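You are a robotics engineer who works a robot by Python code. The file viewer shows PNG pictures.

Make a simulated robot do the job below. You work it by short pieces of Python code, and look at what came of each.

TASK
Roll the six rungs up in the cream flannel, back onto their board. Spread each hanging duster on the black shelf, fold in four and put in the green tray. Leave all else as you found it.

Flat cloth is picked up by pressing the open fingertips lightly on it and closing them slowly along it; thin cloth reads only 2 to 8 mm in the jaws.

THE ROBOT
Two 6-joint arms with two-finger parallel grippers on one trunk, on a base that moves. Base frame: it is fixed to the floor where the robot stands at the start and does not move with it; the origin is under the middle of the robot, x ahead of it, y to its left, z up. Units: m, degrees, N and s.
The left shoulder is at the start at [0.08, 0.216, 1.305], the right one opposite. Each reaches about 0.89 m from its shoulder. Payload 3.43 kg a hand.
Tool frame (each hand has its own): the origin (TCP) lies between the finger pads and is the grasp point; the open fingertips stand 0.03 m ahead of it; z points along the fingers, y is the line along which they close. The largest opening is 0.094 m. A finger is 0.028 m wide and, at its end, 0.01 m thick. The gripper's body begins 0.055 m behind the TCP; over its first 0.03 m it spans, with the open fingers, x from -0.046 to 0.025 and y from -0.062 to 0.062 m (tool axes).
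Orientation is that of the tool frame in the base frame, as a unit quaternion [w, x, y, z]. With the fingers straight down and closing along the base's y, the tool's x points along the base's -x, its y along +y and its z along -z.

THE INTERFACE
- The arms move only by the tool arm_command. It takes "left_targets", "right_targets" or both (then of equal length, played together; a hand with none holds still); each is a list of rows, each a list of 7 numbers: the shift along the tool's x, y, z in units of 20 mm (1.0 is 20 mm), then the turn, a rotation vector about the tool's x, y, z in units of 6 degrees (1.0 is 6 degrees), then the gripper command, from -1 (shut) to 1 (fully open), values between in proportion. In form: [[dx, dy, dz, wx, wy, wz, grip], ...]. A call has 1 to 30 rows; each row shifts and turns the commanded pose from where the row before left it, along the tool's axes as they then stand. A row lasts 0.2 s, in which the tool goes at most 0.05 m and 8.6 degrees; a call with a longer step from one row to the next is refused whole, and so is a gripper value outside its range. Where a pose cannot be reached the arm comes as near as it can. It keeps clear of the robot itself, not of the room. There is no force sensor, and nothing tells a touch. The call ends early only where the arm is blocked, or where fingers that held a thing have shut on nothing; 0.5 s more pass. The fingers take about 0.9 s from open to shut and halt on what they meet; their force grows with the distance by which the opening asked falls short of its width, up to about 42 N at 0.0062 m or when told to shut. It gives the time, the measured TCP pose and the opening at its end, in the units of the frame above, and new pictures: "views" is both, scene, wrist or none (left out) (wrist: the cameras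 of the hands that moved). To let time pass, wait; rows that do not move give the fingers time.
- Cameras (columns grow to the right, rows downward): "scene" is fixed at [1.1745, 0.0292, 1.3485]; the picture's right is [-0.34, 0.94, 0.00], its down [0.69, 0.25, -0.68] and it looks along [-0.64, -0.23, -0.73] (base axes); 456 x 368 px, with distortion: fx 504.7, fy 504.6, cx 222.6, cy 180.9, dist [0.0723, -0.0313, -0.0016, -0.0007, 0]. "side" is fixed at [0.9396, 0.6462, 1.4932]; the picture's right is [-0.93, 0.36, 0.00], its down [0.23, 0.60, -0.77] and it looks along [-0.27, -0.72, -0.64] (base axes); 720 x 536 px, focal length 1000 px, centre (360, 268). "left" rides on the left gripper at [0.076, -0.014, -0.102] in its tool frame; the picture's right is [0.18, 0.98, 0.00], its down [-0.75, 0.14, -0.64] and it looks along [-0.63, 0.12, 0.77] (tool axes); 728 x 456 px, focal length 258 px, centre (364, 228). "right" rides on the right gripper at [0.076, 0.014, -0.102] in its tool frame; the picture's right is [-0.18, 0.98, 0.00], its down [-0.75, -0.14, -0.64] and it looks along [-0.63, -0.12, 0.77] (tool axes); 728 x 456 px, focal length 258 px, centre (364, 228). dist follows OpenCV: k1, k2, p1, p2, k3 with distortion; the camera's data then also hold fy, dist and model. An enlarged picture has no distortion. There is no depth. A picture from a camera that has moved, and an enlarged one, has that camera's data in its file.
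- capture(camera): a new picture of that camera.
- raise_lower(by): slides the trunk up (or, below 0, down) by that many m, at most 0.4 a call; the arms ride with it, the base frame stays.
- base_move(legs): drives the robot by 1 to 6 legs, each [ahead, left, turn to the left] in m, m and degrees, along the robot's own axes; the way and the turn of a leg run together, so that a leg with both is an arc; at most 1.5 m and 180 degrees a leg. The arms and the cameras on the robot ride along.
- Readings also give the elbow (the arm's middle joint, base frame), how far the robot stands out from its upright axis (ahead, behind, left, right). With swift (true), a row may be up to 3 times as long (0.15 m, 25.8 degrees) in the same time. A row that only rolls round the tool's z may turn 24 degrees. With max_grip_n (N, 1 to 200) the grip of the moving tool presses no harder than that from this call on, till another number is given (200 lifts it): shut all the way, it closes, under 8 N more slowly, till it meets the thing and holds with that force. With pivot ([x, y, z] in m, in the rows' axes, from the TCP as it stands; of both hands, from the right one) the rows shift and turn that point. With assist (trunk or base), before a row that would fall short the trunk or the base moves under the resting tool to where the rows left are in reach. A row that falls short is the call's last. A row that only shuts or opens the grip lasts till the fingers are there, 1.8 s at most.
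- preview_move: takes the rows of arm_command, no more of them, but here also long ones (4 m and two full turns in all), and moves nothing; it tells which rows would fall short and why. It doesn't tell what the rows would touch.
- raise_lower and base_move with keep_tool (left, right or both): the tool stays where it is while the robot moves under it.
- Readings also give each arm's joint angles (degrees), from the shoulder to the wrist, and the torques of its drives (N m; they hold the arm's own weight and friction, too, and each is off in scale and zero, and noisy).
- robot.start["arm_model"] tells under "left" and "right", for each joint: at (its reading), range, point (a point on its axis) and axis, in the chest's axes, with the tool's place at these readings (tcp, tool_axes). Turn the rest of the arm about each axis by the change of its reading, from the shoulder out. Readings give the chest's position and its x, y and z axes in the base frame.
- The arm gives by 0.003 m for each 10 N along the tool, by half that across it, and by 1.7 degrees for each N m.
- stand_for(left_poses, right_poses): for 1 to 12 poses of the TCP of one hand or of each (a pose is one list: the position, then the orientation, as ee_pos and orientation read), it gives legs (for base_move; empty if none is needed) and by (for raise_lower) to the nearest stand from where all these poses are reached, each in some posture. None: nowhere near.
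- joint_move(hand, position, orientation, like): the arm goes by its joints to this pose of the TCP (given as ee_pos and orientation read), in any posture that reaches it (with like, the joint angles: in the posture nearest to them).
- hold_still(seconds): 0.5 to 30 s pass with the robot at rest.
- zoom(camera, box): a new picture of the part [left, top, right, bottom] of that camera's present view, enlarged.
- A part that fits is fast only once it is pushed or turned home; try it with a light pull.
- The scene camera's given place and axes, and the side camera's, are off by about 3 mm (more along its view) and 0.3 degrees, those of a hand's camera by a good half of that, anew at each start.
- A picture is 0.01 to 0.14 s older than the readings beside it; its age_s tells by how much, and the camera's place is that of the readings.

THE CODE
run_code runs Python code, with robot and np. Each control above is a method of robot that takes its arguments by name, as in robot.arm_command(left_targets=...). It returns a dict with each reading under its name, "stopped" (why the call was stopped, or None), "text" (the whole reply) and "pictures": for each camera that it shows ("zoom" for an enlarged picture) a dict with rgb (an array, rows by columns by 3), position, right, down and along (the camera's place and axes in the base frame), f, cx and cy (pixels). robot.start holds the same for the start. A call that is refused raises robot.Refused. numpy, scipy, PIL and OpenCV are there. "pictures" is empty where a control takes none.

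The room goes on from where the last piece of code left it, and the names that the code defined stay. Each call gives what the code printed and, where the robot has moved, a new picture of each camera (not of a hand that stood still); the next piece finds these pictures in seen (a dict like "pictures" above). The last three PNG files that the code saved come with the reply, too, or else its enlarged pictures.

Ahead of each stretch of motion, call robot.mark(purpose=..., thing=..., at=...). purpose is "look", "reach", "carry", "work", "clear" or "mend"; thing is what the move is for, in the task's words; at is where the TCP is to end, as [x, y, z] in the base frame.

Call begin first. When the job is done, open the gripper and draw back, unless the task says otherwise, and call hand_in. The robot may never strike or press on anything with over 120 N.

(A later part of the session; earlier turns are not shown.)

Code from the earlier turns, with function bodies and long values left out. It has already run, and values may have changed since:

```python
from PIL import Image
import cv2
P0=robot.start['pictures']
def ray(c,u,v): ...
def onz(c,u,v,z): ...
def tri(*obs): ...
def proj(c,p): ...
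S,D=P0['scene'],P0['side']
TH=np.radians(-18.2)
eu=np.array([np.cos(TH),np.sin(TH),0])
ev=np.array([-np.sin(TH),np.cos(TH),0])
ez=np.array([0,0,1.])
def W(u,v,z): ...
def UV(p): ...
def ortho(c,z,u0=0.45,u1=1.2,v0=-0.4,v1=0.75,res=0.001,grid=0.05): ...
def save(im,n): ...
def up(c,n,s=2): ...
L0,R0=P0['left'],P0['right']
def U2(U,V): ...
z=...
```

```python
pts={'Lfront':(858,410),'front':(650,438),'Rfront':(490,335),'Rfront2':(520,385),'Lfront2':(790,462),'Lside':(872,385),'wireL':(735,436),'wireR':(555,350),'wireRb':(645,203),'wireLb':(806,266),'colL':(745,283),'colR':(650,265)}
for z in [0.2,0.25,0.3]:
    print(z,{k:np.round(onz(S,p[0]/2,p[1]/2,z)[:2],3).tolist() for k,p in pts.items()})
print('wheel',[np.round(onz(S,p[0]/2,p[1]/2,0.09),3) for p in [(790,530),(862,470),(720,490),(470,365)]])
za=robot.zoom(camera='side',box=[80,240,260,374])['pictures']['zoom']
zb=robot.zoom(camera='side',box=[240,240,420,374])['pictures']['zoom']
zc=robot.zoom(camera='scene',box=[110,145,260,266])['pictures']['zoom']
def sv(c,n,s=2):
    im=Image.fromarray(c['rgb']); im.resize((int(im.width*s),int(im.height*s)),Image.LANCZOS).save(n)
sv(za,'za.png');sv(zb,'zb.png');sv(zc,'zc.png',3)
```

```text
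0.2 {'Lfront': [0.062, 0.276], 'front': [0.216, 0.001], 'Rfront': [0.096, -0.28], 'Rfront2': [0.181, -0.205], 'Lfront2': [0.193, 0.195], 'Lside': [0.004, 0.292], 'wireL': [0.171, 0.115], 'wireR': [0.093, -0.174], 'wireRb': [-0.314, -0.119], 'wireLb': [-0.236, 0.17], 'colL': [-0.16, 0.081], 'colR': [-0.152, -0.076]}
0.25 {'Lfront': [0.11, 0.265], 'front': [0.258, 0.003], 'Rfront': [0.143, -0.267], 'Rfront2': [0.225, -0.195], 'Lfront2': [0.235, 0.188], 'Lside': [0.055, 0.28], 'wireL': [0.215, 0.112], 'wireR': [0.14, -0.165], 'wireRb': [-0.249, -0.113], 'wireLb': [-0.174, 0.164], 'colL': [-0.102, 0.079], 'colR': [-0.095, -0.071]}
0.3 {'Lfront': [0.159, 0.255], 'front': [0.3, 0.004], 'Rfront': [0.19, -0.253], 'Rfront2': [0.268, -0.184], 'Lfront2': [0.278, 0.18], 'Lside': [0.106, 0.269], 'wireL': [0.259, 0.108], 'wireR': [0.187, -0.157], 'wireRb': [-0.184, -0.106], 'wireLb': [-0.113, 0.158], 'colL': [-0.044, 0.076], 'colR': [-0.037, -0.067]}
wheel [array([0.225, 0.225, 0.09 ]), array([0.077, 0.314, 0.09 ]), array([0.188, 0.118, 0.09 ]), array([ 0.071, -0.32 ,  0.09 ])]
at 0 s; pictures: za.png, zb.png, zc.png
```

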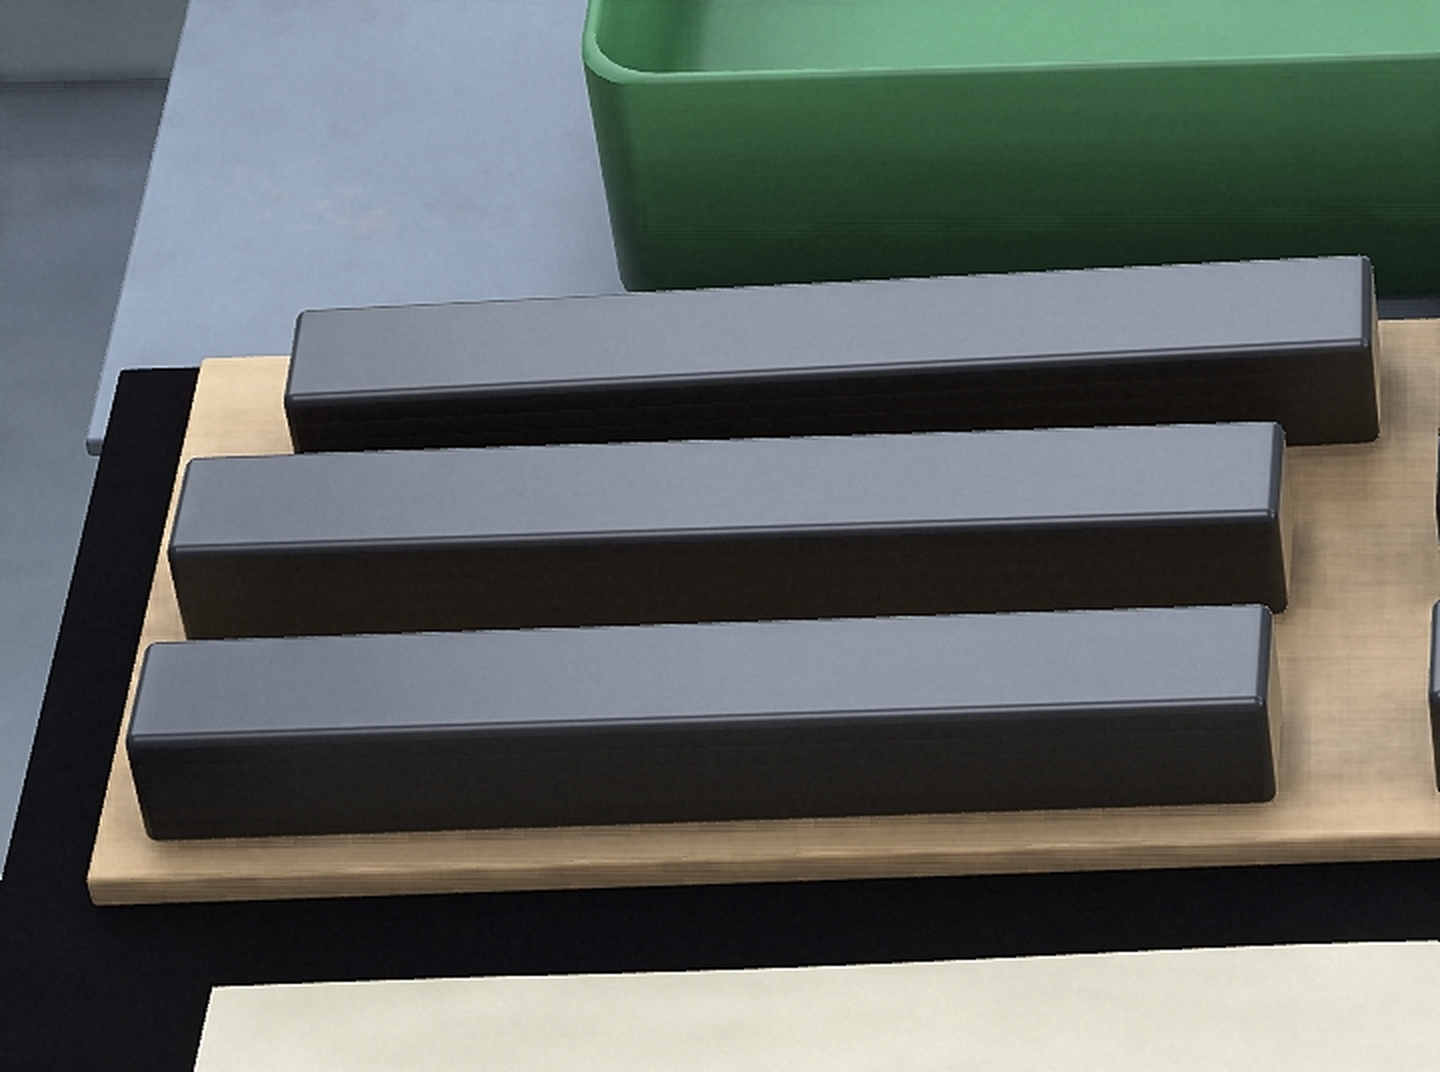

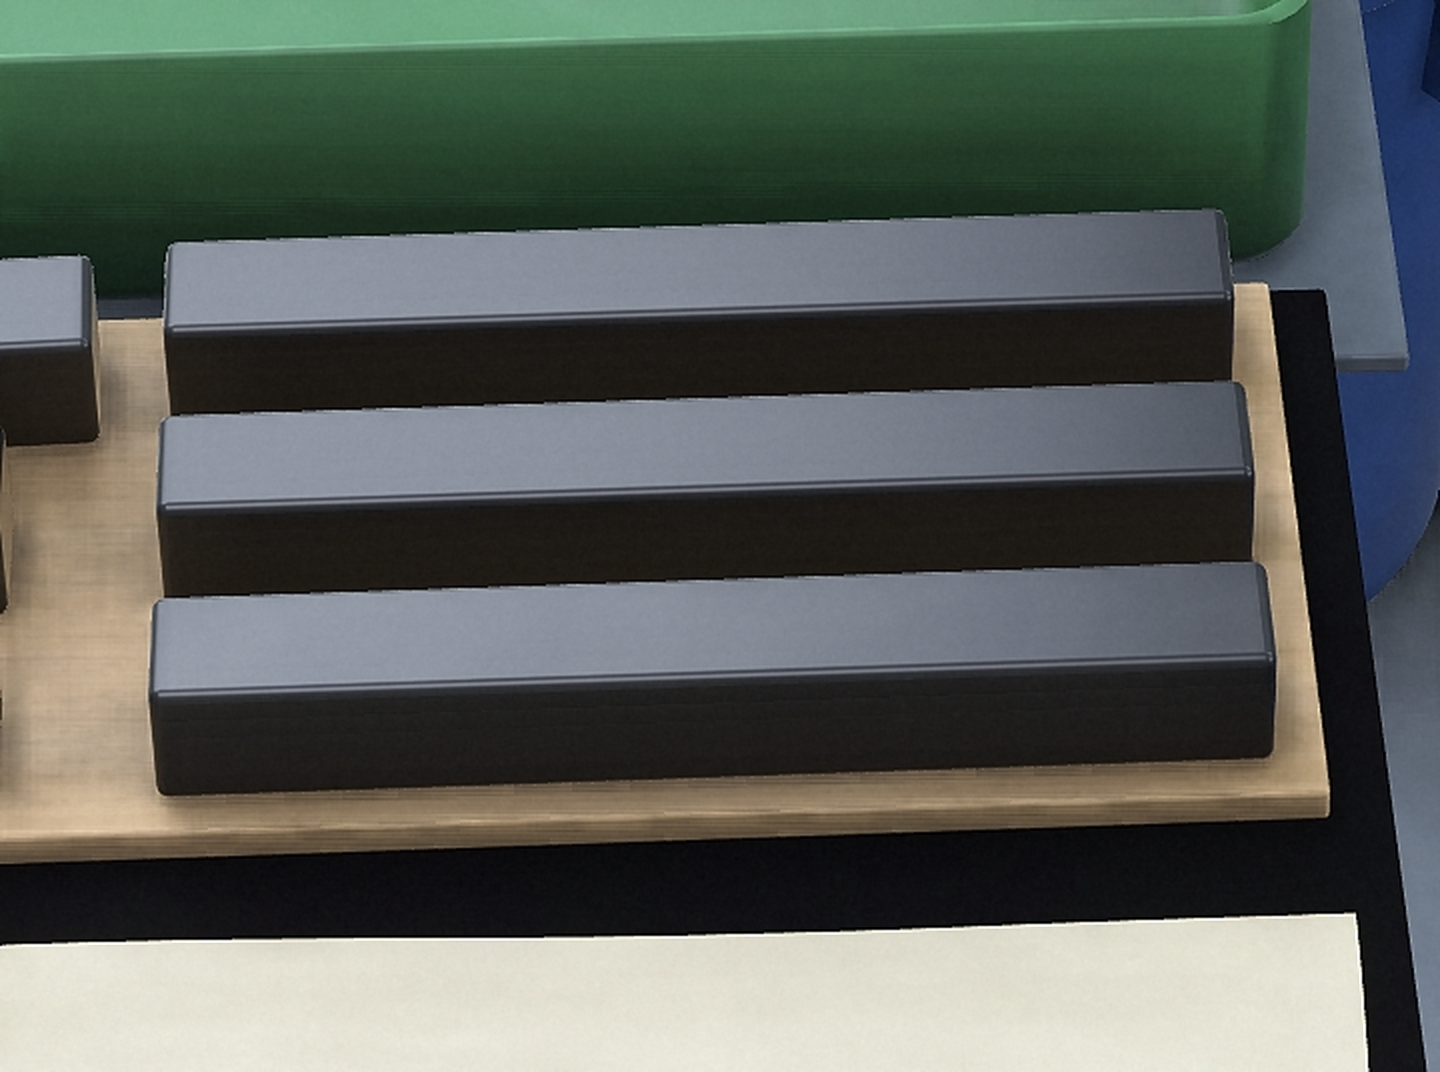

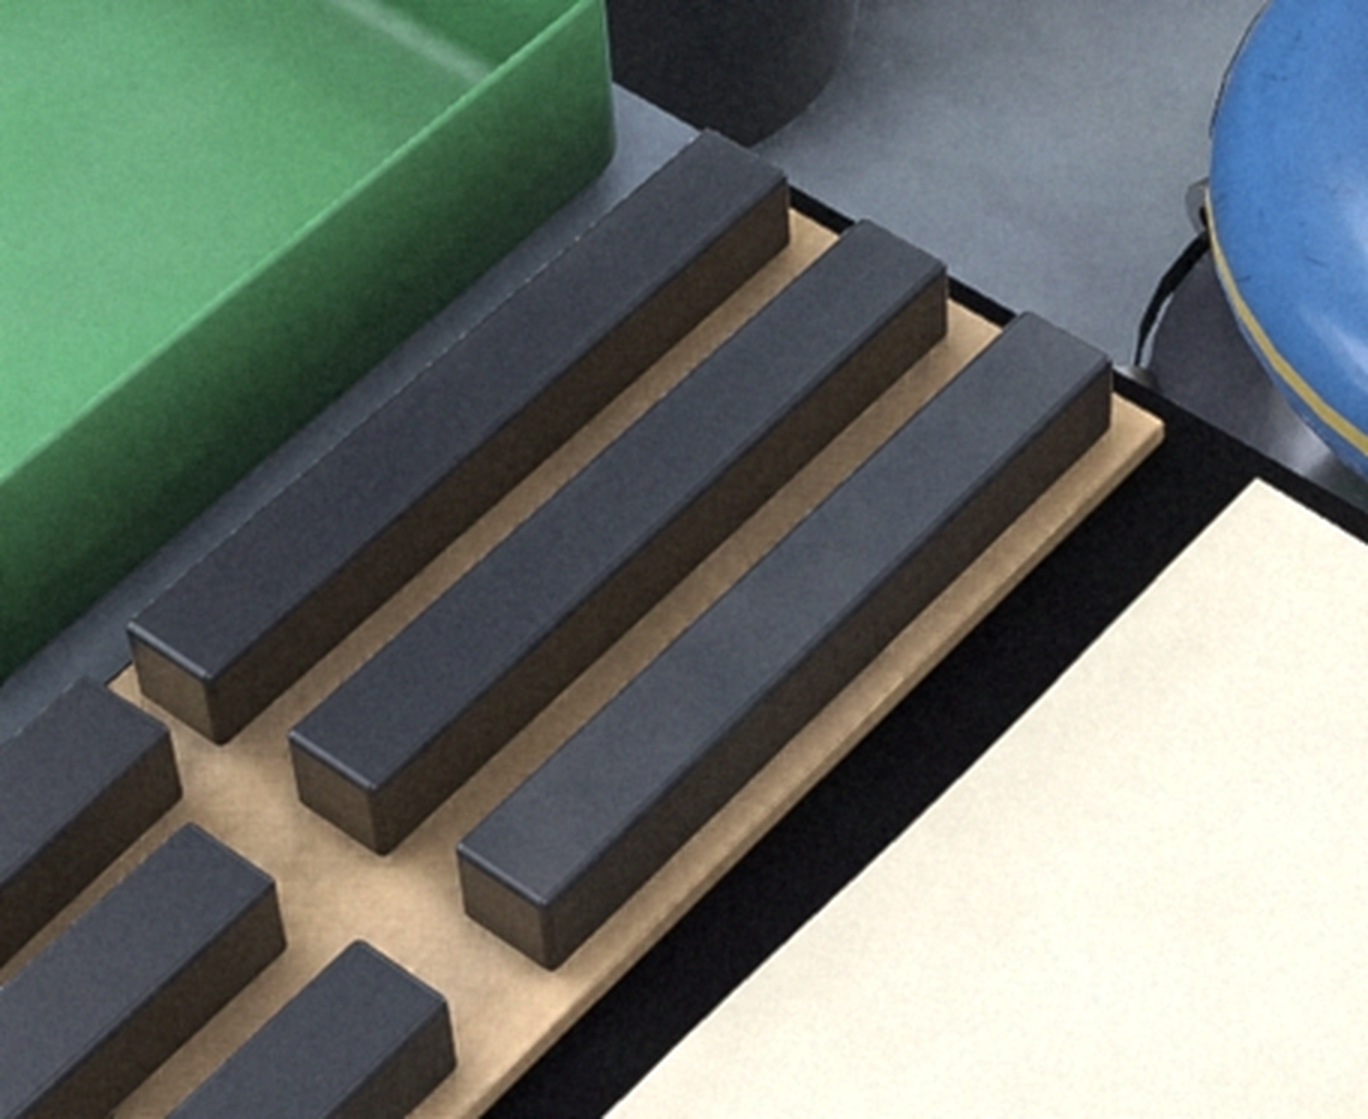

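```python
from scipy.spatial.transform import Rotation as Rot, Slerp
from scipy.optimize import least_squares
AM=robot.start['arm_model']
def fk_chest(h,q):
    m=AM[h];R=np.eye(3);t=np.zeros(3);pts=[]
    for i in range(7):
        a=np.array(m['axis'][i]);p=np.array(m['point'][i])
        pts.append(R@p+t)
        if not a.any(): continue
        a=a/np.linalg.norm(a)
        Ri=cv2.Rodrigues(a*np.radians(q[i]-m['at'][i]))[0]
        t=t+R@(p-Ri@p);R=R@Ri
    return R@np.array(m['tcp'])+t,R@np.array(m['tool_axes']).T,np.array(pts)
IDX=[0,1,3,4,5,6]
def ik(h,p,R,chest,q0=None):
    cp,cR=chest;pl=cR.T@(p-cp);Rl=cR.T@R
    rg=np.array(AM[h]['range'])[IDX]
    q0=np.array([0,40,0,60,0,-90,0.] if q0 is None else q0,float)
    def full(x): q=np.zeros(7);q[IDX]=x;return q
    def f(x):
        a,b,_=fk_chest(h,full(x));return np.r_[(a-pl)*1000,cv2.Rodrigues(Rl.T@b)[0].ravel()*200]
    s=least_squares(f,np.clip(q0[IDX],rg[:,0]+.01,rg[:,1]-.01),bounds=(rg[:,0],rg[:,1]),xtol=1e-5,ftol=1e-5,max_nfev=40)
    q=full(s.x);a,b,pts=fk_chest(h,q)
    return q,np.linalg.norm(s.fun),np.vstack([pts@cR.T+cp,cR@a+cp])
RT=np.stack([eu,ev,ez],1)   # shelf axes -> base
RD=np.diag([-1.,1,-1])
def OR(yaw=0,tu=0,tv=0):
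    """fingers down; yaw about vertical; tu: fingertips lean toward +u; tv: fingertips lean toward +v"""
    return RT@Rot.from_euler('x',tv,degrees=True).as_matrix()@Rot.from_euler('y',-tu,degrees=True).as_matrix()@Rot.from_euler('z',yaw,degrees=True).as_matrix()@RD
def chest_at(u,v,z,hd=0): return W(u,v,z),RT@Rot.from_euler('z',hd,degrees=True).as_matrix()
def segd(a,b,c,d):
    A=a+np.linspace(0,1,25)[:,None]*(b-a);B=c+np.linspace(0,1,25)[:,None]*(d-c)
    return np.min(np.linalg.norm(A[:,None]-B[None],axis=2))
def armgap(pl,pr):
    sl=[(pl[1],pl[3]),(pl[3],pl[5]),(pl[5],pl[7])];sr=[(pr[1],pr[3]),(pr[3],pr[5]),(pr[5],pr[7])]
    return min(segd(*a,*b) for a in sl for b in sr)
print(UV(OR(0,20,0)[:,2]),UV(OR(0,0,20)[:,2]))
for cz in [1.1,1.2,1.3]:
  ch=chest_at(0.31,0.05,cz)
  for v,tv in [(-0.04,0),(0.06,0),(0.2,0),(0.345,0),(0.345,-30),(0.13,30)]:
    ql,el,pl=ik('left',W(0.875,v,0.67),OR(0,0,tv),ch);qr,er,pr=ik('right',W(0.68,v,0.67),OR(0,0,tv),ch)
    print(cz,v,tv,ql.round(),round(el,1),qr.round(),round(er,1),round(armgap(pl,pr),3))
c3=lambda x,y:(zc,x/3-1/3,y/3-1/3);b2=lambda x,y:(zb,x/2-.25,y/2-.25)
for n,a,b in [('A nl',(1110,362),(1275,658)),('A nr',(1022,312),(1266,562)),('A fl',(545,903),(150,693)),('A fr',(458,848),(155,599)),('A flb',(552,968),(158,796)),('B nl',(945,265),(1252,470)),('C nr',(707,128),(1222,209)),('C fr',(128,622),(170,243)),('board',(1163,422),(1329,790)),('fl',(1256,478),(1355,913))]:
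    p,e=tri(c3(*a),b2(*b));print(n,UV(p),e)
```

```text
[ 0.342   0.     -0.9397] [-0.      0.342  -0.9397]
1.1 -0.04 0 [ -32.   39.    0.   64.    0. -103.   32.] 0.0 [ -23.   -5.    0.  125.    0. -115.   23.] 20.9 0.118
1.1 0.06 0 [ -23.   30.    0.   79.    0. -109.   23.] 0.0 [ -38.    3.    0.  116.    0. -115.   38.] 18.4 0.086
1.1 0.2 0 [  -8.   24.    0.   89.   -0. -113.    8.] 0.0 [ -52.   21.    0.   94.    0. -115.   52.] 0.0 0.026
1.1 0.345 0 [   9.   25.    0.   88.   -0. -113.   -9.] 0.0 [ -60.   42.    0.   59.    0. -100.   60.] 0.0 0.032
1.1 0.345 -30 [  21.   28.    0.   78.   31. -114.  -10.] 0.0 [-65.  64.   0.  12. -13. -98.  65.] 27.8 0.02
1.1 0.13 30 [ -26.   32.    0.   71.  -29. -114.   17.] 0.0 [-34.   2.   0. 115.  25. -98.  41.] 0.0 0.067
1.2 -0.04 0 [-32.  40.   0.  43.   0. -84.  32.] 0.0 [ -23.   -6.    0.  110.    0. -104.   23.] 0.0 0.11
1.2 0.06 0 [-23.  29.   0.  63.   0. -92.  23.] 0.0 [ -38.    2.    0.  101.    0. -103.   38.] 0.0 0.078
1.2 0.2 0 [ -8.  22.   0.  74.  -0. -96.   8.] 0.0 [-52.  18.   0.  80.   0. -98.  52.] 0.0 0.027
1.2 0.345 0 [  9.  22.   0.  74.  -0. -96.  -9.] 0.0 [-60.  45.   0.  35.   0. -79.  60.] 0.0 0.01
1.2 0.345 -30 [ 21.  28.   0.  60.  28. -98. -19.] 0.0 [-65.  56.   0.  13. -12. -85.  66.] 56.4 0.007
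1.2 0.13 30 [-26.  33.   0.  51. -27. -98.  26.] 0.0 [-34.  -1.   0. 100.  25. -82.  34.] 0.0 0.094
1.3 -0.04 0 [-32.  47.   0.  12.   0. -55.  32.] 23.4 [-23.  -5.   0.  91.   0. -86.  23.] 0.0 0.138
1.3 0.06 0 [-23.  38.   0.  29.   0. -66.  23.] 0.0 [-38.   3.   0.  82.   0. -85.  38.] 0.0 0.118
1.3 0.2 0 [ -8.  26.   0.  50.  -0. -76.   8.] 0.0 [-52.  21.   0.  58.   0. -79.  52.] 0.0 0.075
1.3 0.345 0 [  9.  26.   0.  49.  -0. -75.  -9.] 0.0 [-60.  47.   0.  13.   0. -54.  60.] 32.1 0.057
1.3 0.345 -30 [ 20.  43.   0.  12.  30. -69. -35.] 2.9 [-64.  49.   0.  12. -12. -71.  67.] 93.8 0.129
1.3 0.13 30 [-26.  44.   0.  12. -28. -70.  38.] 15.4 [-34.   1.   0.  79.  27. -65.  25.] 0.0 0.14
A nl [0.6003 0.0224 0.6622] [0.0008, 0.0008]
A nr [ 0.5998 -0.0004  0.6613] [0.0006, 0.0006]
A fl [0.7704 0.0227 0.6634] [0.0005, 0.0005]
A fr [0.7705 0.0012 0.6626] [0.0007, 0.0007]
A flb [0.7704 0.0223 0.6419] [0.0001, 0.0001]
B nl [ 0.6005 -0.0199  0.6631] [0.0006, 0.0006]
C nr [ 0.6002 -0.0842  0.6629] [0.0002, 0.0002]
C fr [ 0.7702 -0.0845  0.6624] [0.0001, 0.0001]
board [0.592  0.0302 0.6418] [0.0006, 0.0006]
fl [0.5898 0.0523 0.6375] [0.0004, 0.0004]
at 0 s; pictures: none, as the robot has not moved
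```

```python
ST=dict(robot.start)
def leg_to(u,v,hd):
    x,y,h=ST['robot x, y, heading']
    t=W(u,v,0)[:2]-np.array([x,y]);dh=np.degrees(TH)+hd-h
    a=np.radians(h+dh/2);k=np.sinc(np.radians(dh/2)/np.pi)
    return [float((np.cos(a)*t[0]+np.sin(a)*t[1])/k),float((-np.sin(a)*t[0]+np.cos(a)*t[1])/k),float(dh)]
lg=leg_to(0.30,0.03,7);print(lg)
robot.mark(purpose='reach',thing='the six rungs',at=W(0.74,0.17,0.845).tolist())
r=robot.base_move(legs=[lg]);ST.update(r);print(r['text'])
```

```text
[0.29976269208789835, -0.034900534347055895, -11.0]
time: 3.3
left_ee_pos: [0.7505, -0.072, 0.8451]
left_orientation: [0.001, 0.097, 0.995, 0.0]
left_gripper_width: 0.094
left_joint angles: [-20.0, 8.9, 0.0, 105.4, 0.0, -114.3, 19.9]
left_joint torques: [-0.19, 10.73, 0.08, 7.07, -0.06, 0.01, -0.13]
left_elbow: [0.49, 0.085, 0.953]
right_ee_pos: [0.6688, -0.5765, 0.8383]
right_orientation: [0.0, 0.096, 0.995, 0.0]
right_gripper_width: 0.094
right_joint angles: [28.9, 16.0, 0.0, 94.5, 0.0, -110.5, -28.9]
right_joint torques: [-0.76, 9.37, -1.22, 9.67, 0.21, 0.08, 0.1]
right_elbow: [0.431, -0.377, 0.967]
trunk travel left (down, up): [-0.636, 0.204]
robot x, y, heading: [0.2901, -0.0601, -11.3]
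stands out: [0.52, 0.38, 0.34, 0.49]
chest position: [0.2896, -0.0632, 1.3049]
chest axes: [[0.9814, -0.1918, 0.0008], [0.1918, 0.9814, 0.0], [-0.0007, 0.0002, 1.0]]
at 3 s; pictures: scene, right, left, side
```

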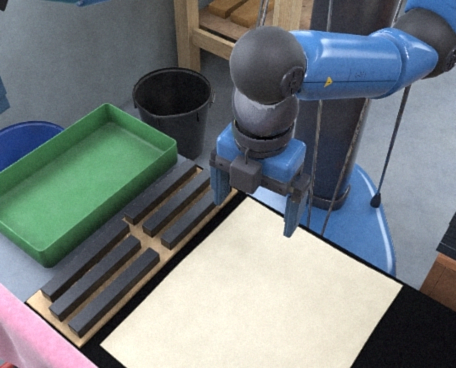

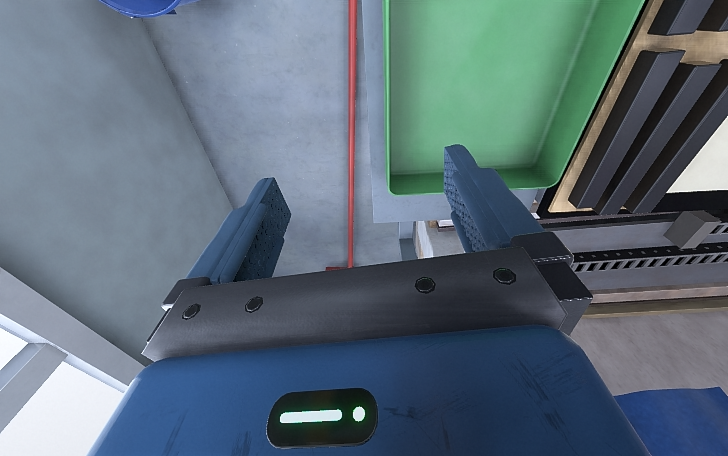

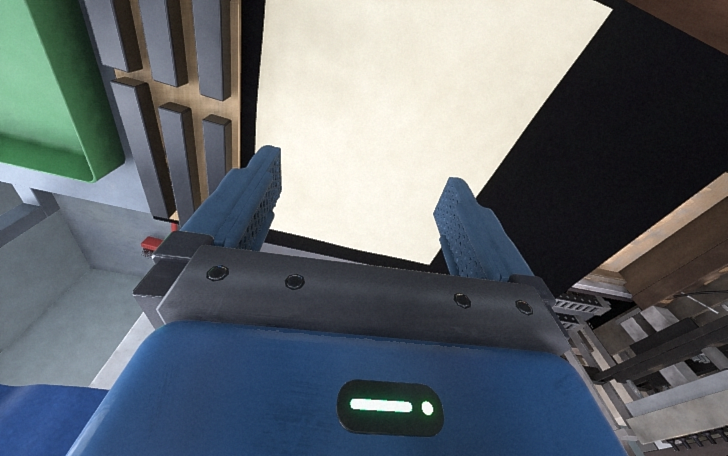

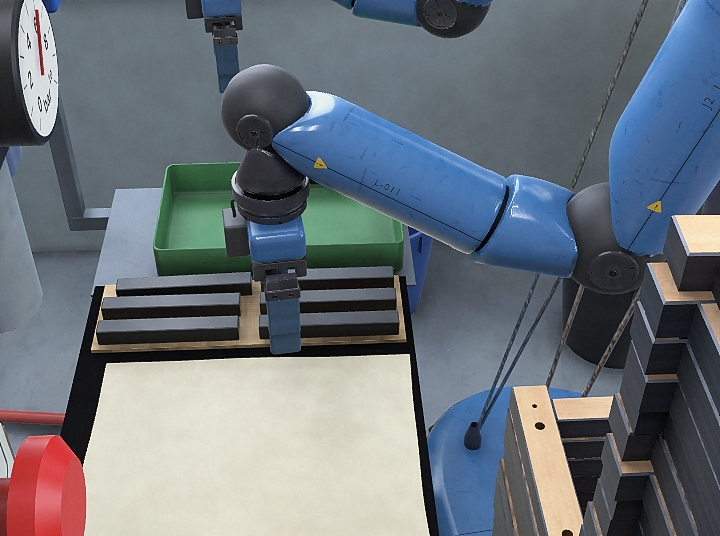

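```python
L1,R1=seen['left'],seen['right']
zl=robot.zoom(camera='left',box=[60,0,300,150])['pictures']['zoom']
zr=robot.zoom(camera='right',box=[500,20,728,230])['pictures']['zoom']
sv(zl,'zl.png');sv(zr,'zr.png')
print(zl['rgb'].shape,zr['rgb'].shape)
save(np.vstack([ortho(L1,0.638,u0=0.55,u1=1.05,v0=-0.35,v1=0.75),ortho(L1,0.663,u0=0.55,u1=1.05,v0=-0.35,v1=0.75)]),'ol.png')
```

```text
(456, 728, 3) (456, 728, 3)
at 3 s; pictures: zl.png, zr.png, ol.png
```

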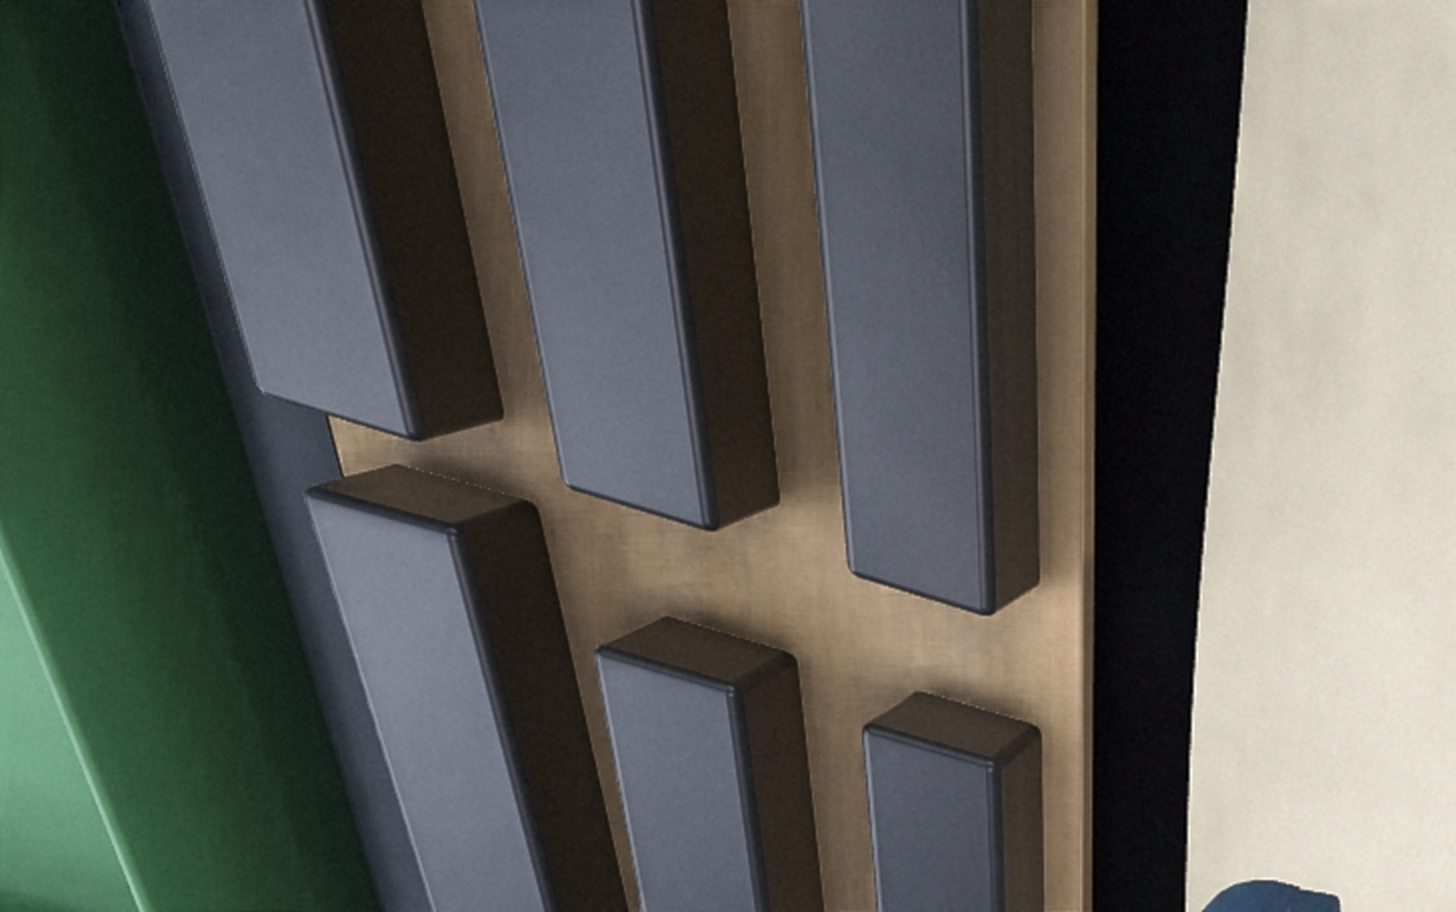

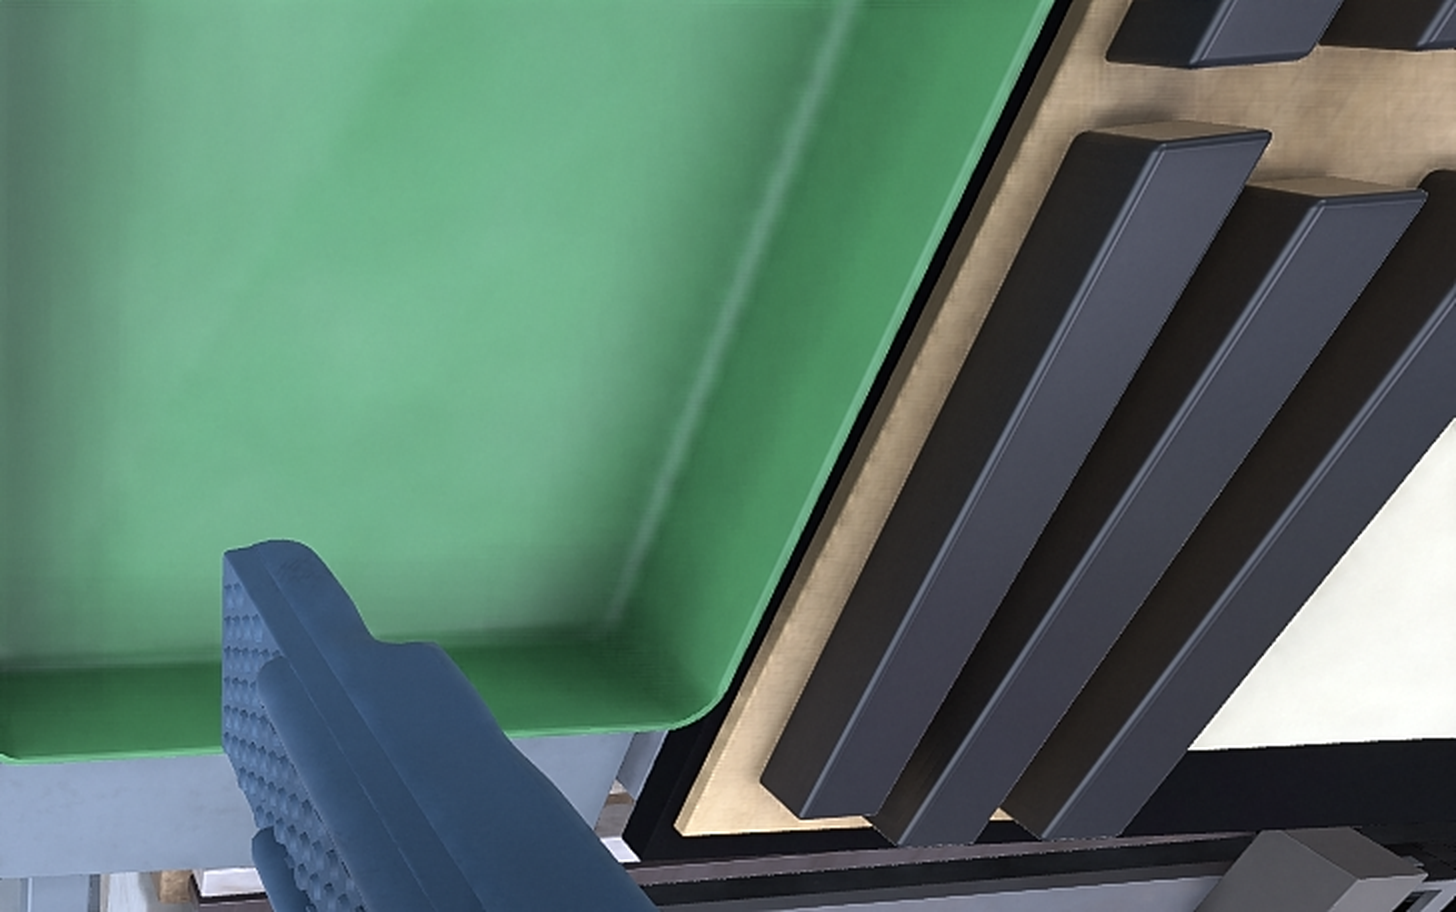

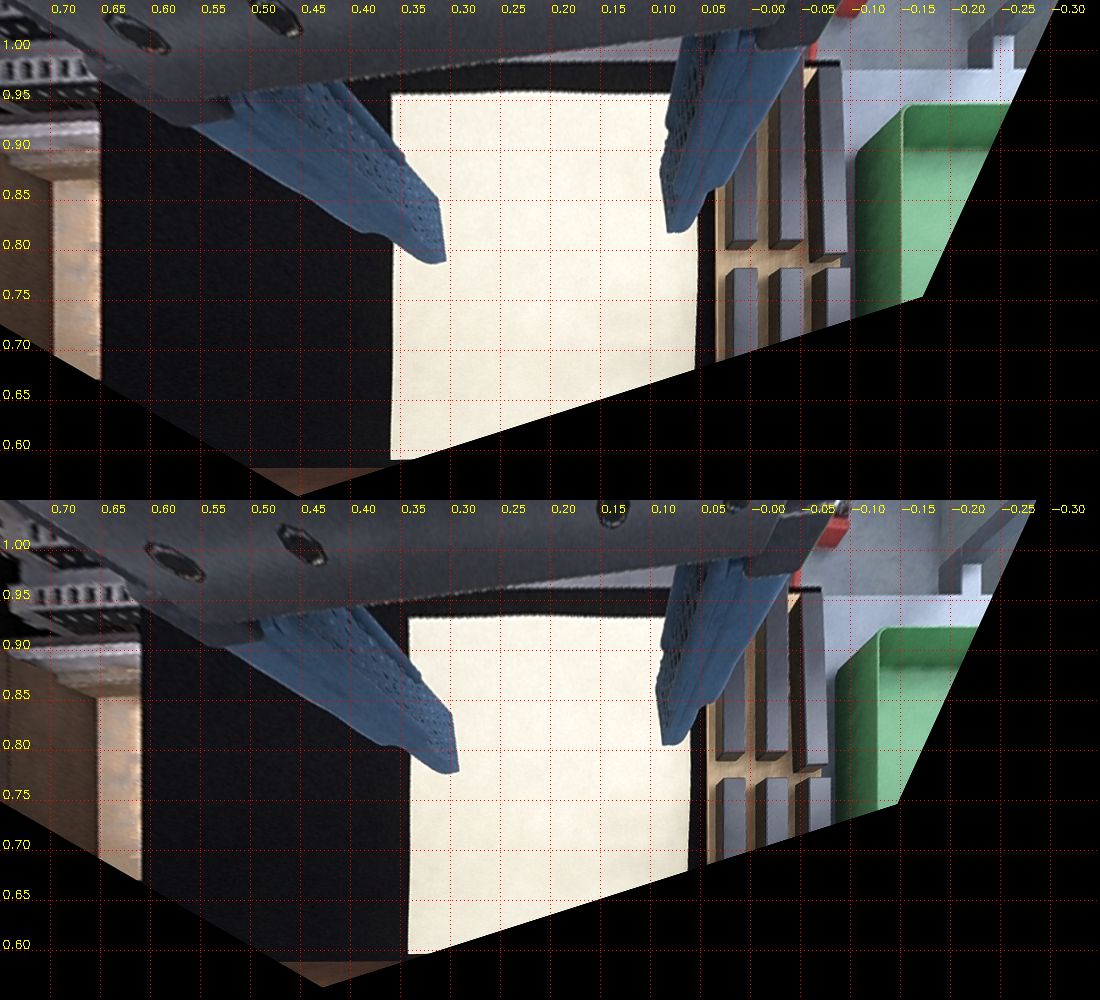

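```python
def o2(c,n): return lambda x,y:(n,c,x/2-.25,y/2-.25)
l_=o2(zl,'left');r_=o2(zr,'right');a_=o2(za,'side');b_=o2(zb,'side');c_=lambda x,y:('scene',zc,x/3-1/3,y/3-1/3)
l0=lambda x,y:('left',L0,*U2(x,y));r0=lambda x,y:('right',R0,*U2(x,y));s0=lambda x,y:('scene',S,x/2-.25,y/2-.25)
OBS={'Afl':[l_(992,615),c_(545,903),b_(150,693)],'Afr':[l_(849,573),c_(458,848),b_(155,599)],'Bfl':[l_(715,531),c_(375,790),b_(160,510)],
'Bfr':[l_(565,486),c_(290,735),b_(163,418)],'Cfl':[l_(418,440),r_(1310,58),c_(210,678),b_(165,330)],'Cfr':[l_(260,391),r_(1195,68),c_(128,622),b_(170,243)],
'Aflb':[l_(1040,584),c_(552,968),b_(158,796)],'Anl':[c_(1110,362),b_(1275,658),l0(1135,555)],'Cnr':[c_(707,128),b_(1222,209),l0(1368,632)],
'C2nl':[l_(455,531),r_(1272,131),a_(1374,343),c_(167,728)],'C2nr':[l_(305,491),r_(1160,141),a_(1368,256),c_(88,677)],'C2nrb':[l_(398,464),r_(1078,133)],'C2nlb':[l_(537,503),a_(1380,440)],
'B2nl':[l_(735,688),r_(1427,190),a_(1282,513),c_(274,880)],'B2nr':[l_(596,650),r_(1322,198),a_(1281,422),c_(190,822)],
'A2nl':[l_(994,763),a_(1270,699),c_(443,1000)],'A2nr':[l_(864,726),a_(1268,603),c_(358,940)],
'C2fr':[r_(801,818),a_(299,311)],'C2fl':[r_(877,815),a_(285,398)],'B2fr':[r_(897,845),a_(188,459)],'A2fr':[r_(1042,838),a_(148,644)],'A2fl':[r_(1122,834),a_(128,740)],
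'board_fr':[r_(680,835),a_(203,359)],'board_nl':[c_(1163,422),b_(1329,790)],
'fl_nr':[c_(1256,478),b_(1355,913),l0(1079,564),r0(207,611)],'fl_fr':[a_(213,987),s0(202,690)],
'fl_nl':[s0(805,572),l0(688,411),('left',L1,612,9)],'fl_fl':[('left',L1,432,264),r0(210,264)]}
CN=['scene','side','left','right'];CORR={n:np.zeros(6) for n in CN}
def fix(n,c,x=None):
    x=CORR[n] if x is None else x
    B=np.stack([c['right'],c['down'],c['along']],1);B2=B@cv2.Rodrigues(np.array(x[3:]))[0]
    d=dict(c);d['position']=np.array(c['position'])+B@x[:3];d['right'],d['down'],d['along']=B2.T;return d
names=list(OBS);X0=np.array([tri(*[o[1:] for o in OBS[n]])[0] for n in names])
sig={'scene':[.003,.003,.005]+[.005]*3,'side':[.003,.003,.005]+[.005]*3,'left':[.0018]*3+[.003]*3,'right':[.0018]*3+[.003]*3}
def res(x):
    cs={n:x[6*i:6*i+6] for i,n in enumerate(CN)};X=x[24:].reshape(-1,3);out=[cs[n]/np.array(sig[n]) for n in CN]
    for n,p in zip(names,X):
        for cn,c,u,v in OBS[n]:
            cc=fix(cn,c,cs[cn]);dist=np.linalg.norm(p-cc['position'])
            s=np.hypot(0.6,0.0006*cc['f']/dist)
            out.append((proj(cc,p)-[u,v])/s)
    return np.concatenate(out)
s=least_squares(res,np.r_[np.zeros(24),X0.ravel()],loss='soft_l1',x_scale=0.003)
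for i,n in enumerate(CN): CORR[n]=s.x[6*i:6*i+6];print(n,CORR[n][:3],np.degrees(CORR[n][3:]))
PT={n:UV(p) for n,p in zip(names,s.x[24:].reshape(-1,3))}
for n in names: print(n,PT[n])
print(np.sqrt(np.mean(s.fun**2)),np.abs(s.fun).max())
print('blue hem',UV(tri((fix('left',L0),48.5,433.5),(fix('right',R1),720,388))[0]),tri((fix('left',L0),48.5,433.5),(fix('right',R1),720,388))[1])
```

```text
scene [0.002  0.0003 0.0068] [ 0.0517  0.0678 -0.1211]
side [ 0.0003  0.0004 -0.0003] [ 0.0126 -0.081  -0.019 ]
left [-0.001   0.     -0.0007] [-0.0454 -0.0111  0.0709]
right [0.001  0.0011 0.0009] [ 0.0318 -0.0104  0.0446]
Afl [0.7706 0.0289 0.6694]
Afr [0.7708 0.0071 0.6688]
Bfl [ 0.7706 -0.0129  0.6691]
Bfr [ 0.7708 -0.0345  0.6689]
Cfl [ 0.7709 -0.0549  0.6693]
Cfr [ 0.771  -0.0763  0.6693]
Aflb [0.7707 0.0286 0.6483]
Anl [0.6016 0.0273 0.6664]
Cnr [ 0.6024 -0.0774  0.6688]
C2nl [ 0.7831 -0.0528  0.6688]
C2nr [ 0.7839 -0.0739  0.6687]
C2nrb [ 0.784  -0.0738  0.6483]
C2nlb [ 0.7828 -0.0521  0.6492]
B2nl [ 0.7957 -0.0132  0.6688]
B2nr [ 0.796  -0.0343  0.6692]
A2nl [0.796  0.028  0.6684]
A2nr [0.7962 0.007  0.6686]
C2fr [ 0.9525 -0.0683  0.6692]
C2fl [ 0.952  -0.0469  0.6698]
B2fr [ 0.965  -0.034   0.6689]
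A2fr [0.9647 0.0083 0.6691]
A2fl [0.964  0.0305 0.6701]
board_fr [ 0.9737 -0.0835  0.6471]
board_nl [0.5937 0.035  0.647 ]
fl_nr [0.5916 0.0568 0.6432]
fl_fr [0.9519 0.0567 0.6442]
fl_nl [0.5918 0.357  0.6413]
fl_fl [0.9496 0.3591 0.6441]
0.8821294750305547 10.365155729599504
blue hem [ 1.0326 -0.0135  0.8491] [0.0039, 0.0039]
at 3 s; pictures: none, as the robot has not moved
```

```python
def q2R(q): return Rot.from_quat([q[1],q[2],q[3],q[0]]).as_matrix()
def R2q(R): q=Rot.from_matrix(R).as_quat();return [float(q[3]),float(q[0]),float(q[1]),float(q[2])]
def meas(h): return np.array(ST[h+'_ee_pos'],float),q2R(ST[h+'_orientation'])
def G(w): return float(np.clip(w/0.094*2-1,-1,1))
CMD={}
def sync(h,w=None):
    p,R=meas(h);CMD[h]=(UV(p),R,CMD[h][2] if w is None else w)
sync('left',0.094);sync('right',0.094)
def slerp(A,B,t): return A@Rot.from_rotvec(Rot.from_matrix(A.T@B).as_rotvec()*t).as_matrix()
def ang(A,B): return np.degrees(Rot.from_matrix(A.T@B).magnitude())
class Path:
    """poses in shelf axes (u,v,z), one per row"""
    def __init__(s,h,start=None): s.h=h;s.P=[CMD[h] if start is None else start]
    @property
    def last(s): return s.P[-1]
    def to(s,p=None,R=None,w=None,n=None,via=(),ease=True,step=0.04,rot=7.5,rspan=(0,1),wspan=(0,1)):
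        p0,R0,w0=s.last;p=p0 if p is None else np.array(p,float);R=R0 if R is None else R;w=w0 if w is None else w
        C=np.array([p0]+[np.array(v,float) for v in via]+[p]);T=np.linspace(0,1,200)
        from math import comb
        k=len(C)-1;B=sum(comb(k,i)*(T**i*(1-T)**(k-i))[:,None]*C[i] for i in range(k+1))
        L=np.r_[0,np.cumsum(np.linalg.norm(np.diff(B,axis=0),axis=1))];A=ang(R0,R)
        def prof(n):
            t=np.arange(1,n+1)/n
            return 0.55*t+0.45*(3*t*t-2*t**3) if ease else t
        sp=lambda t,a:np.clip((t-a[0])/(a[1]-a[0]),0,1)
        if n is None:
            n=1
            while True:
                t=np.r_[0,prof(n)]
                if np.diff(t).max()*L[-1]<=step and np.diff(sp(np.arange(n+1)/n,rspan)).max()*A<=rot: break
                n+=1
        for i,t in enumerate(prof(n)):
            q=np.array([np.interp(t*L[-1],L,B[:,j]) for j in range(3)]) if L[-1]>1e-9 else p
            s.P.append((q,slerp(R0,R,sp((i+1)/n,rspan)),w0+(w-w0)*sp((i+1)/n,wspan)))
        return s
    def add(s,p,R,w=None): s.P.append((np.array(p,float),R,s.last[2] if w is None else w));return s
    def wait(s,n):
        for _ in range(n): s.P.append(s.last)
        return s
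    def __len__(s): return len(s.P)-1
    def rows(s):
        out=[]
        for (p0,R0,_),(p1,R1,w) in zip(s.P,s.P[1:]):
            out.append([float(x) for x in np.r_[R0.T@(RT@(p1-p0))/0.02,np.degrees(Rot.from_matrix(R0.T@R1).as_rotvec())/6,G(w)]])
        return out
def chest(): return np.array(ST['chest position'],float),np.array(ST['chest axes'],float).T
def check(*paths,ch=None,every=2,verbose=False):
    ch=ch or chest();n=max(len(p) for p in paths);D={p.h:p for p in paths};q={h:ST[h+'_joint angles'] for h in ['left','right']};worst={'left':0,'right':0};gap=9;stk=9
    for i in sorted(set(list(range(0,n+1,every))+[n])):
        pts={}
        for h in q:
            p,R,_=D[h].P[min(i,len(D[h]))] if h in D else CMD[h]
            q[h],e,pts[h]=ik(h,RT@p,R,ch,q[h]);worst[h]=max(worst[h],e)
            if verbose or e>1.5: print(i,h,p.round(3),q[h].round(),round(e,1))
        gap=min(gap,armgap(pts['left'],pts['right']))
        a=pts['left']@RT
        for x,y in [(1,3),(3,5),(5,7)]:
            X=a[x]+np.linspace(0,1,15)[:,None]*(a[y]-a[x])
            for um,zm in [(0.555,0.96),(0.475,1.11)]:
                stk=min(stk,np.linalg.norm(np.maximum(0,np.stack([X[:,0]-um,0.385-X[:,1],X[:,2]-zm],1)),axis=1).min())
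    print('rows',n,'ik err',{k:round(v,1) for k,v in worst.items()},'arm gap',round(gap,3),'stack',round(stk,3),'end q',{h:q[h].round().tolist() for h in D})
def report():
    for h in ['left','right']:
        p,R=meas(h);print(h,UV(p),'err',((UV(p)-CMD[h][0])*1000).round(1),'ang',round(ang(R,CMD[h][1]),1),'w',ST[h+'_gripper_width'],'q',np.round(ST[h+'_joint angles']),'tq',ST[h+'_joint torques'])
    print('t',ST['time'],'chest',UV(ST['chest position']),'stopped',ST['stopped'])
def run(*paths,**kw):
    n=max(len(p) for p in paths)
    for p in paths: p.wait(n-len(p))
    rows={p.h:p.rows() for p in paths};k=int(np.ceil(n/30));m=int(np.ceil(n/k))
    for i in range(0,n,m):
        r=robot.arm_command(**{h+'_targets':x[i:i+m] for h,x in rows.items()},**kw);ST.update(r)
        for p in paths: CMD[p.h]=p.P[min(i+m,n)]
        if r['stopped']:
            print('STOPPED',r['stopped'],r['text'][:600]);report()
            for p in paths: sync(p.h)
            return False
    report();return True
def mark(purpose,thing,p): robot.mark(purpose=purpose,thing=thing,at=[float(x) for x in RT@np.array(p)])
def tcp_for(pt,R,off): return np.array(pt,float)-RT.T@R@np.array(off,float)
Rt=OR(0,0,-12);off=[0,0.047,0.03]
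a=Path('left').to(tcp_for((0.686,0.036,0.695),Rt,off),Rt,via=[(0.70,0.02,0.82)])
b=Path('left',a.last).to(tcp_for((0.686,0.034,0.655),Rt,off),step=0.02).to(tcp_for((0.686,0.007,0.655),Rt,off),step=0.012).to((0.686,-0.04,0.6815),OR()).to((0.764,0.207,0.677),OR(-90),via=[(0.686,-0.04,0.78),(0.764,0.207,0.78)],rspan=(0.1,0.9))
check(a);check(b)
mark('reach','the near three rungs',a.last[0]);run(a)
```

```text
rows 7 ik err {'left': np.float64(0.0), 'right': np.float64(0.0)} arm gap 0.305 stack 0.142 end q {'left': [-40.0, 7.0, 0.0, 87.0, 10.0, -87.0, 33.0]}
rows 24 ik err {'left': np.float64(0.0), 'right': np.float64(0.0)} arm gap 0.248 stack 0.138 end q {'left': [-14.0, 11.0, 0.0, 71.0, 0.0, -83.0, -84.0]}
left [ 0.6866 -0.0043  0.734 ] err [ 0.6 -0.5 -0.1] ang 0.3 w 0.094 q [-40.   7.   0.  87.  10. -87.  33.] tq [0.21, 10.76, -0.15, 7.74, 0.29, 0.16, -0.11]
right [ 0.8166 -0.3389  0.8376] err [ 1.2 -0.1 -0.7] ang 0.0 w 0.094 q [  29.   16.    0.   94.    0. -110.  -29.] tq [-0.54, 9.59, -1.06, 9.02, 0.23, 0.0, 0.13]
t 5.2 chest [0.2965 0.0302 1.3049] stopped None
at 5 s; pictures: scene, left, side
```

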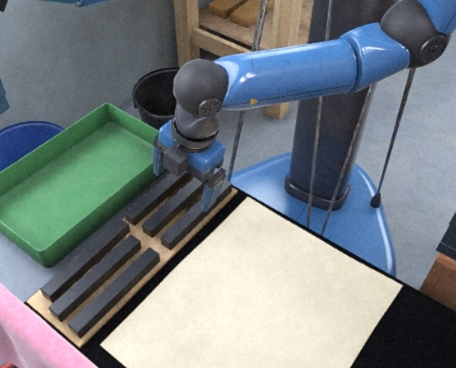

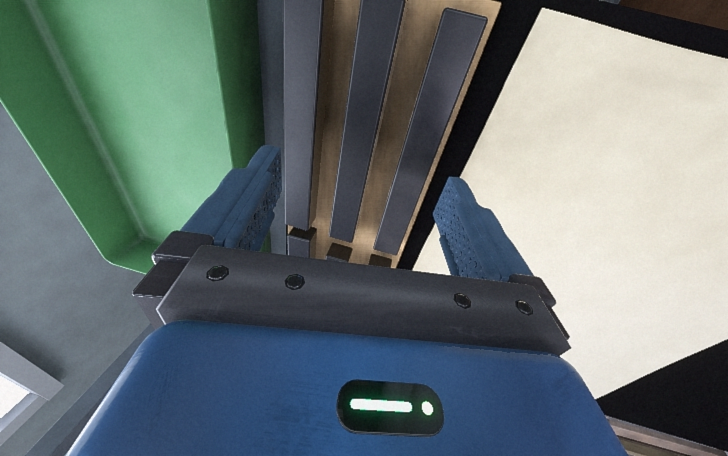

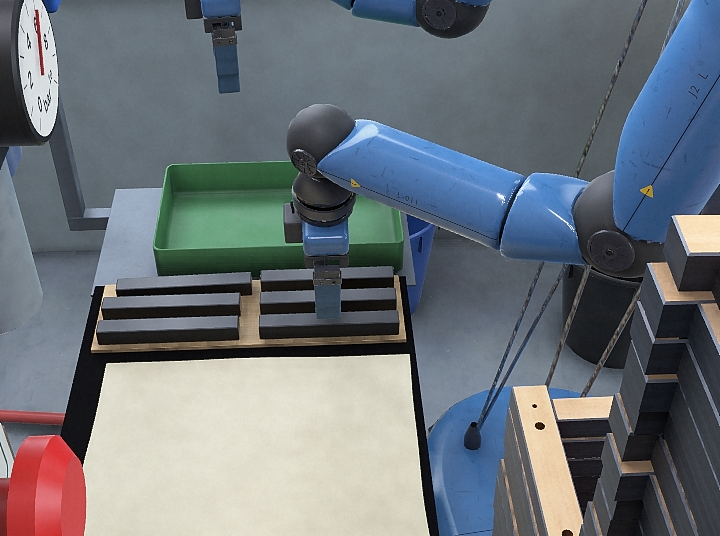

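```python
def cam(n): return fix(n,robot.capture(camera=n)['pictures'][n])
def zm(n,box): return fix(n,robot.zoom(camera=n,box=[int(b) for b in box])['pictures']['zoom'])
def draw(c,polys,s=2,col=(255,0,0),closed=True):
    im=cv2.resize(c['rgb'],None,fx=s,fy=s,interpolation=cv2.INTER_CUBIC)
    for P in polys:
        q=(np.atleast_2d(proj(c,np.array(P,float)@RT.T))+0.5)*s-0.5
        cv2.polylines(im,[(q*16).astype(np.int32)],closed,col,1,cv2.LINE_AA,4)
    return im
def rect(u0,u1,v0,v1,z): return [(u0,v0,z),(u1,v0,z),(u1,v1,z),(u0,v1,z)]
def tips(h):
    p,R=meas(h);w=ST[h+'_gripper_width']/2
    return [[UV(p+R@np.array([x,s*y,0.03])) for x,y in [(-.014,w),(.014,w),(.014,w+.01),(-.014,w+.01)]] for s in (1,-1)]
rr=[rect(.6015,.7707,v,v+.0215,.669) for v in (.0072,-.0345,-.0764)]
c=zm('left',[240,0,600,260])
save(draw(c,rr+tips('left')+[rect(.5916,.952,.0568,.357,.6435)]),'a.png')
```

```text
at 5 s; pictures: a.png
```

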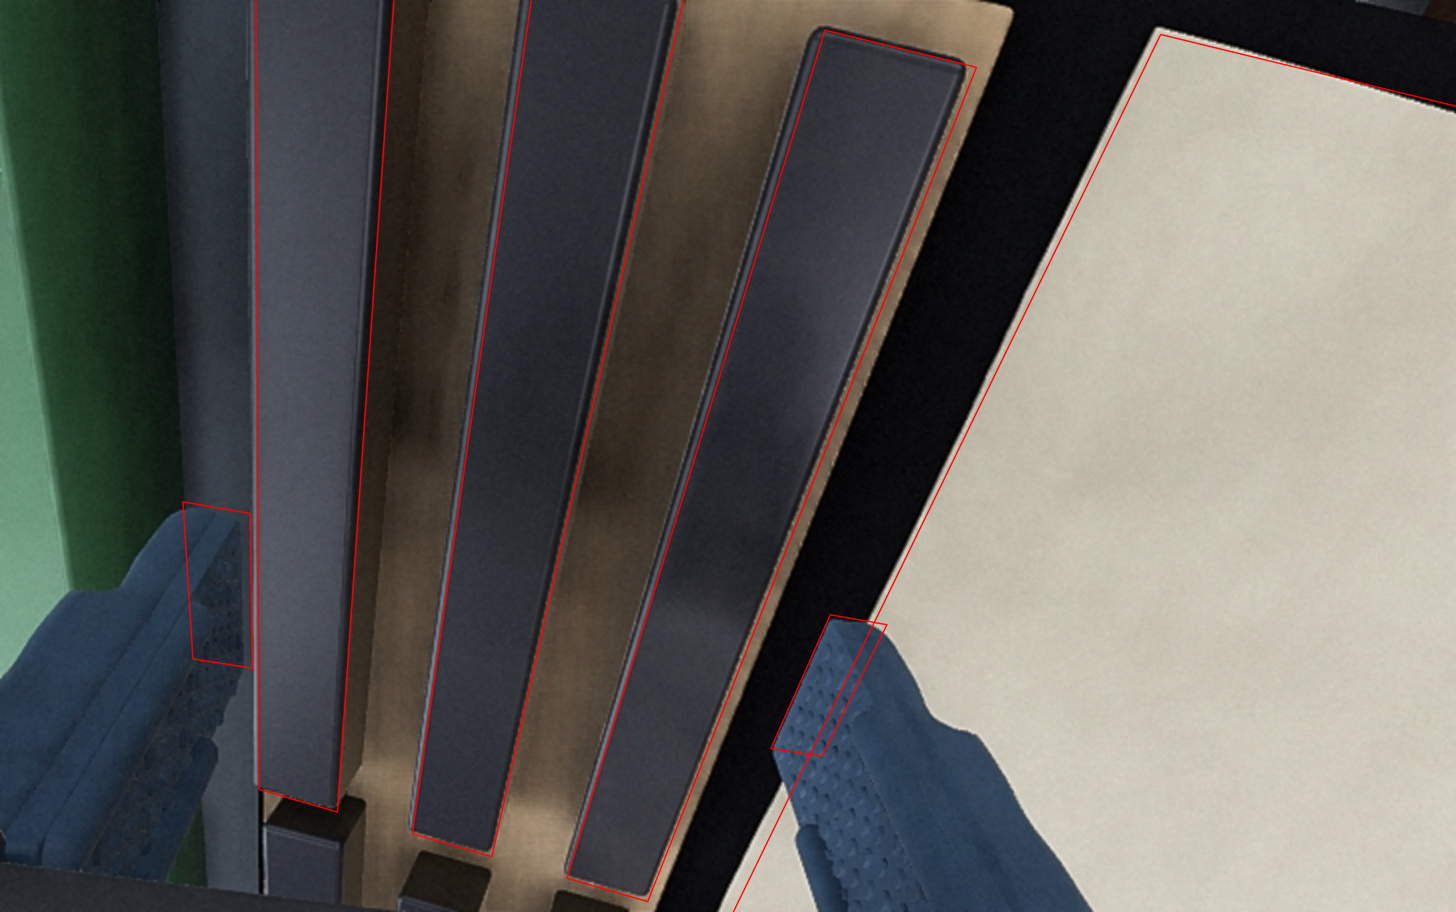

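```python
b=Path('left').to(tcp_for((0.686,0.033,0.655),Rt,off),n=2).to(tcp_for((0.686,0.006,0.655),Rt,off),n=3)
for t in (-6,0):
    R=OR(0,0,t);b.add(tcp_for((0.686,0.006,0.6515-t*0.0003),R,off),R)
b.wait(1).to(w=0.0,n=1)
mark('reach','the near three rungs',b.last[0]);run(b,max_grip_n=28)
c=zm('left',[240,0,600,260]);save(draw(c,tips('left')),'a.png')
```

```text
left [ 0.687  -0.0415  0.6816] err [ 1.  -0.5  0.1] ang 0.4 w 0.068 q [-48.  17.   0.  65.   0. -82.  42.] tq [0.03, 14.08, -0.13, 7.05, 0.01, -0.1, -0.09]
right [ 0.8166 -0.3388  0.8377] err [ 1.2 -0.  -0.6] ang 0.0 w 0.094 q [  29.   16.    0.   94.    0. -110.  -29.] tq [-0.74, 9.47, -1.27, 9.38, 0.21, 0.03, 0.12]
t 12.2 chest [0.2966 0.0303 1.3049] stopped None
at 13 s; pictures: scene, left, side, a.png
```

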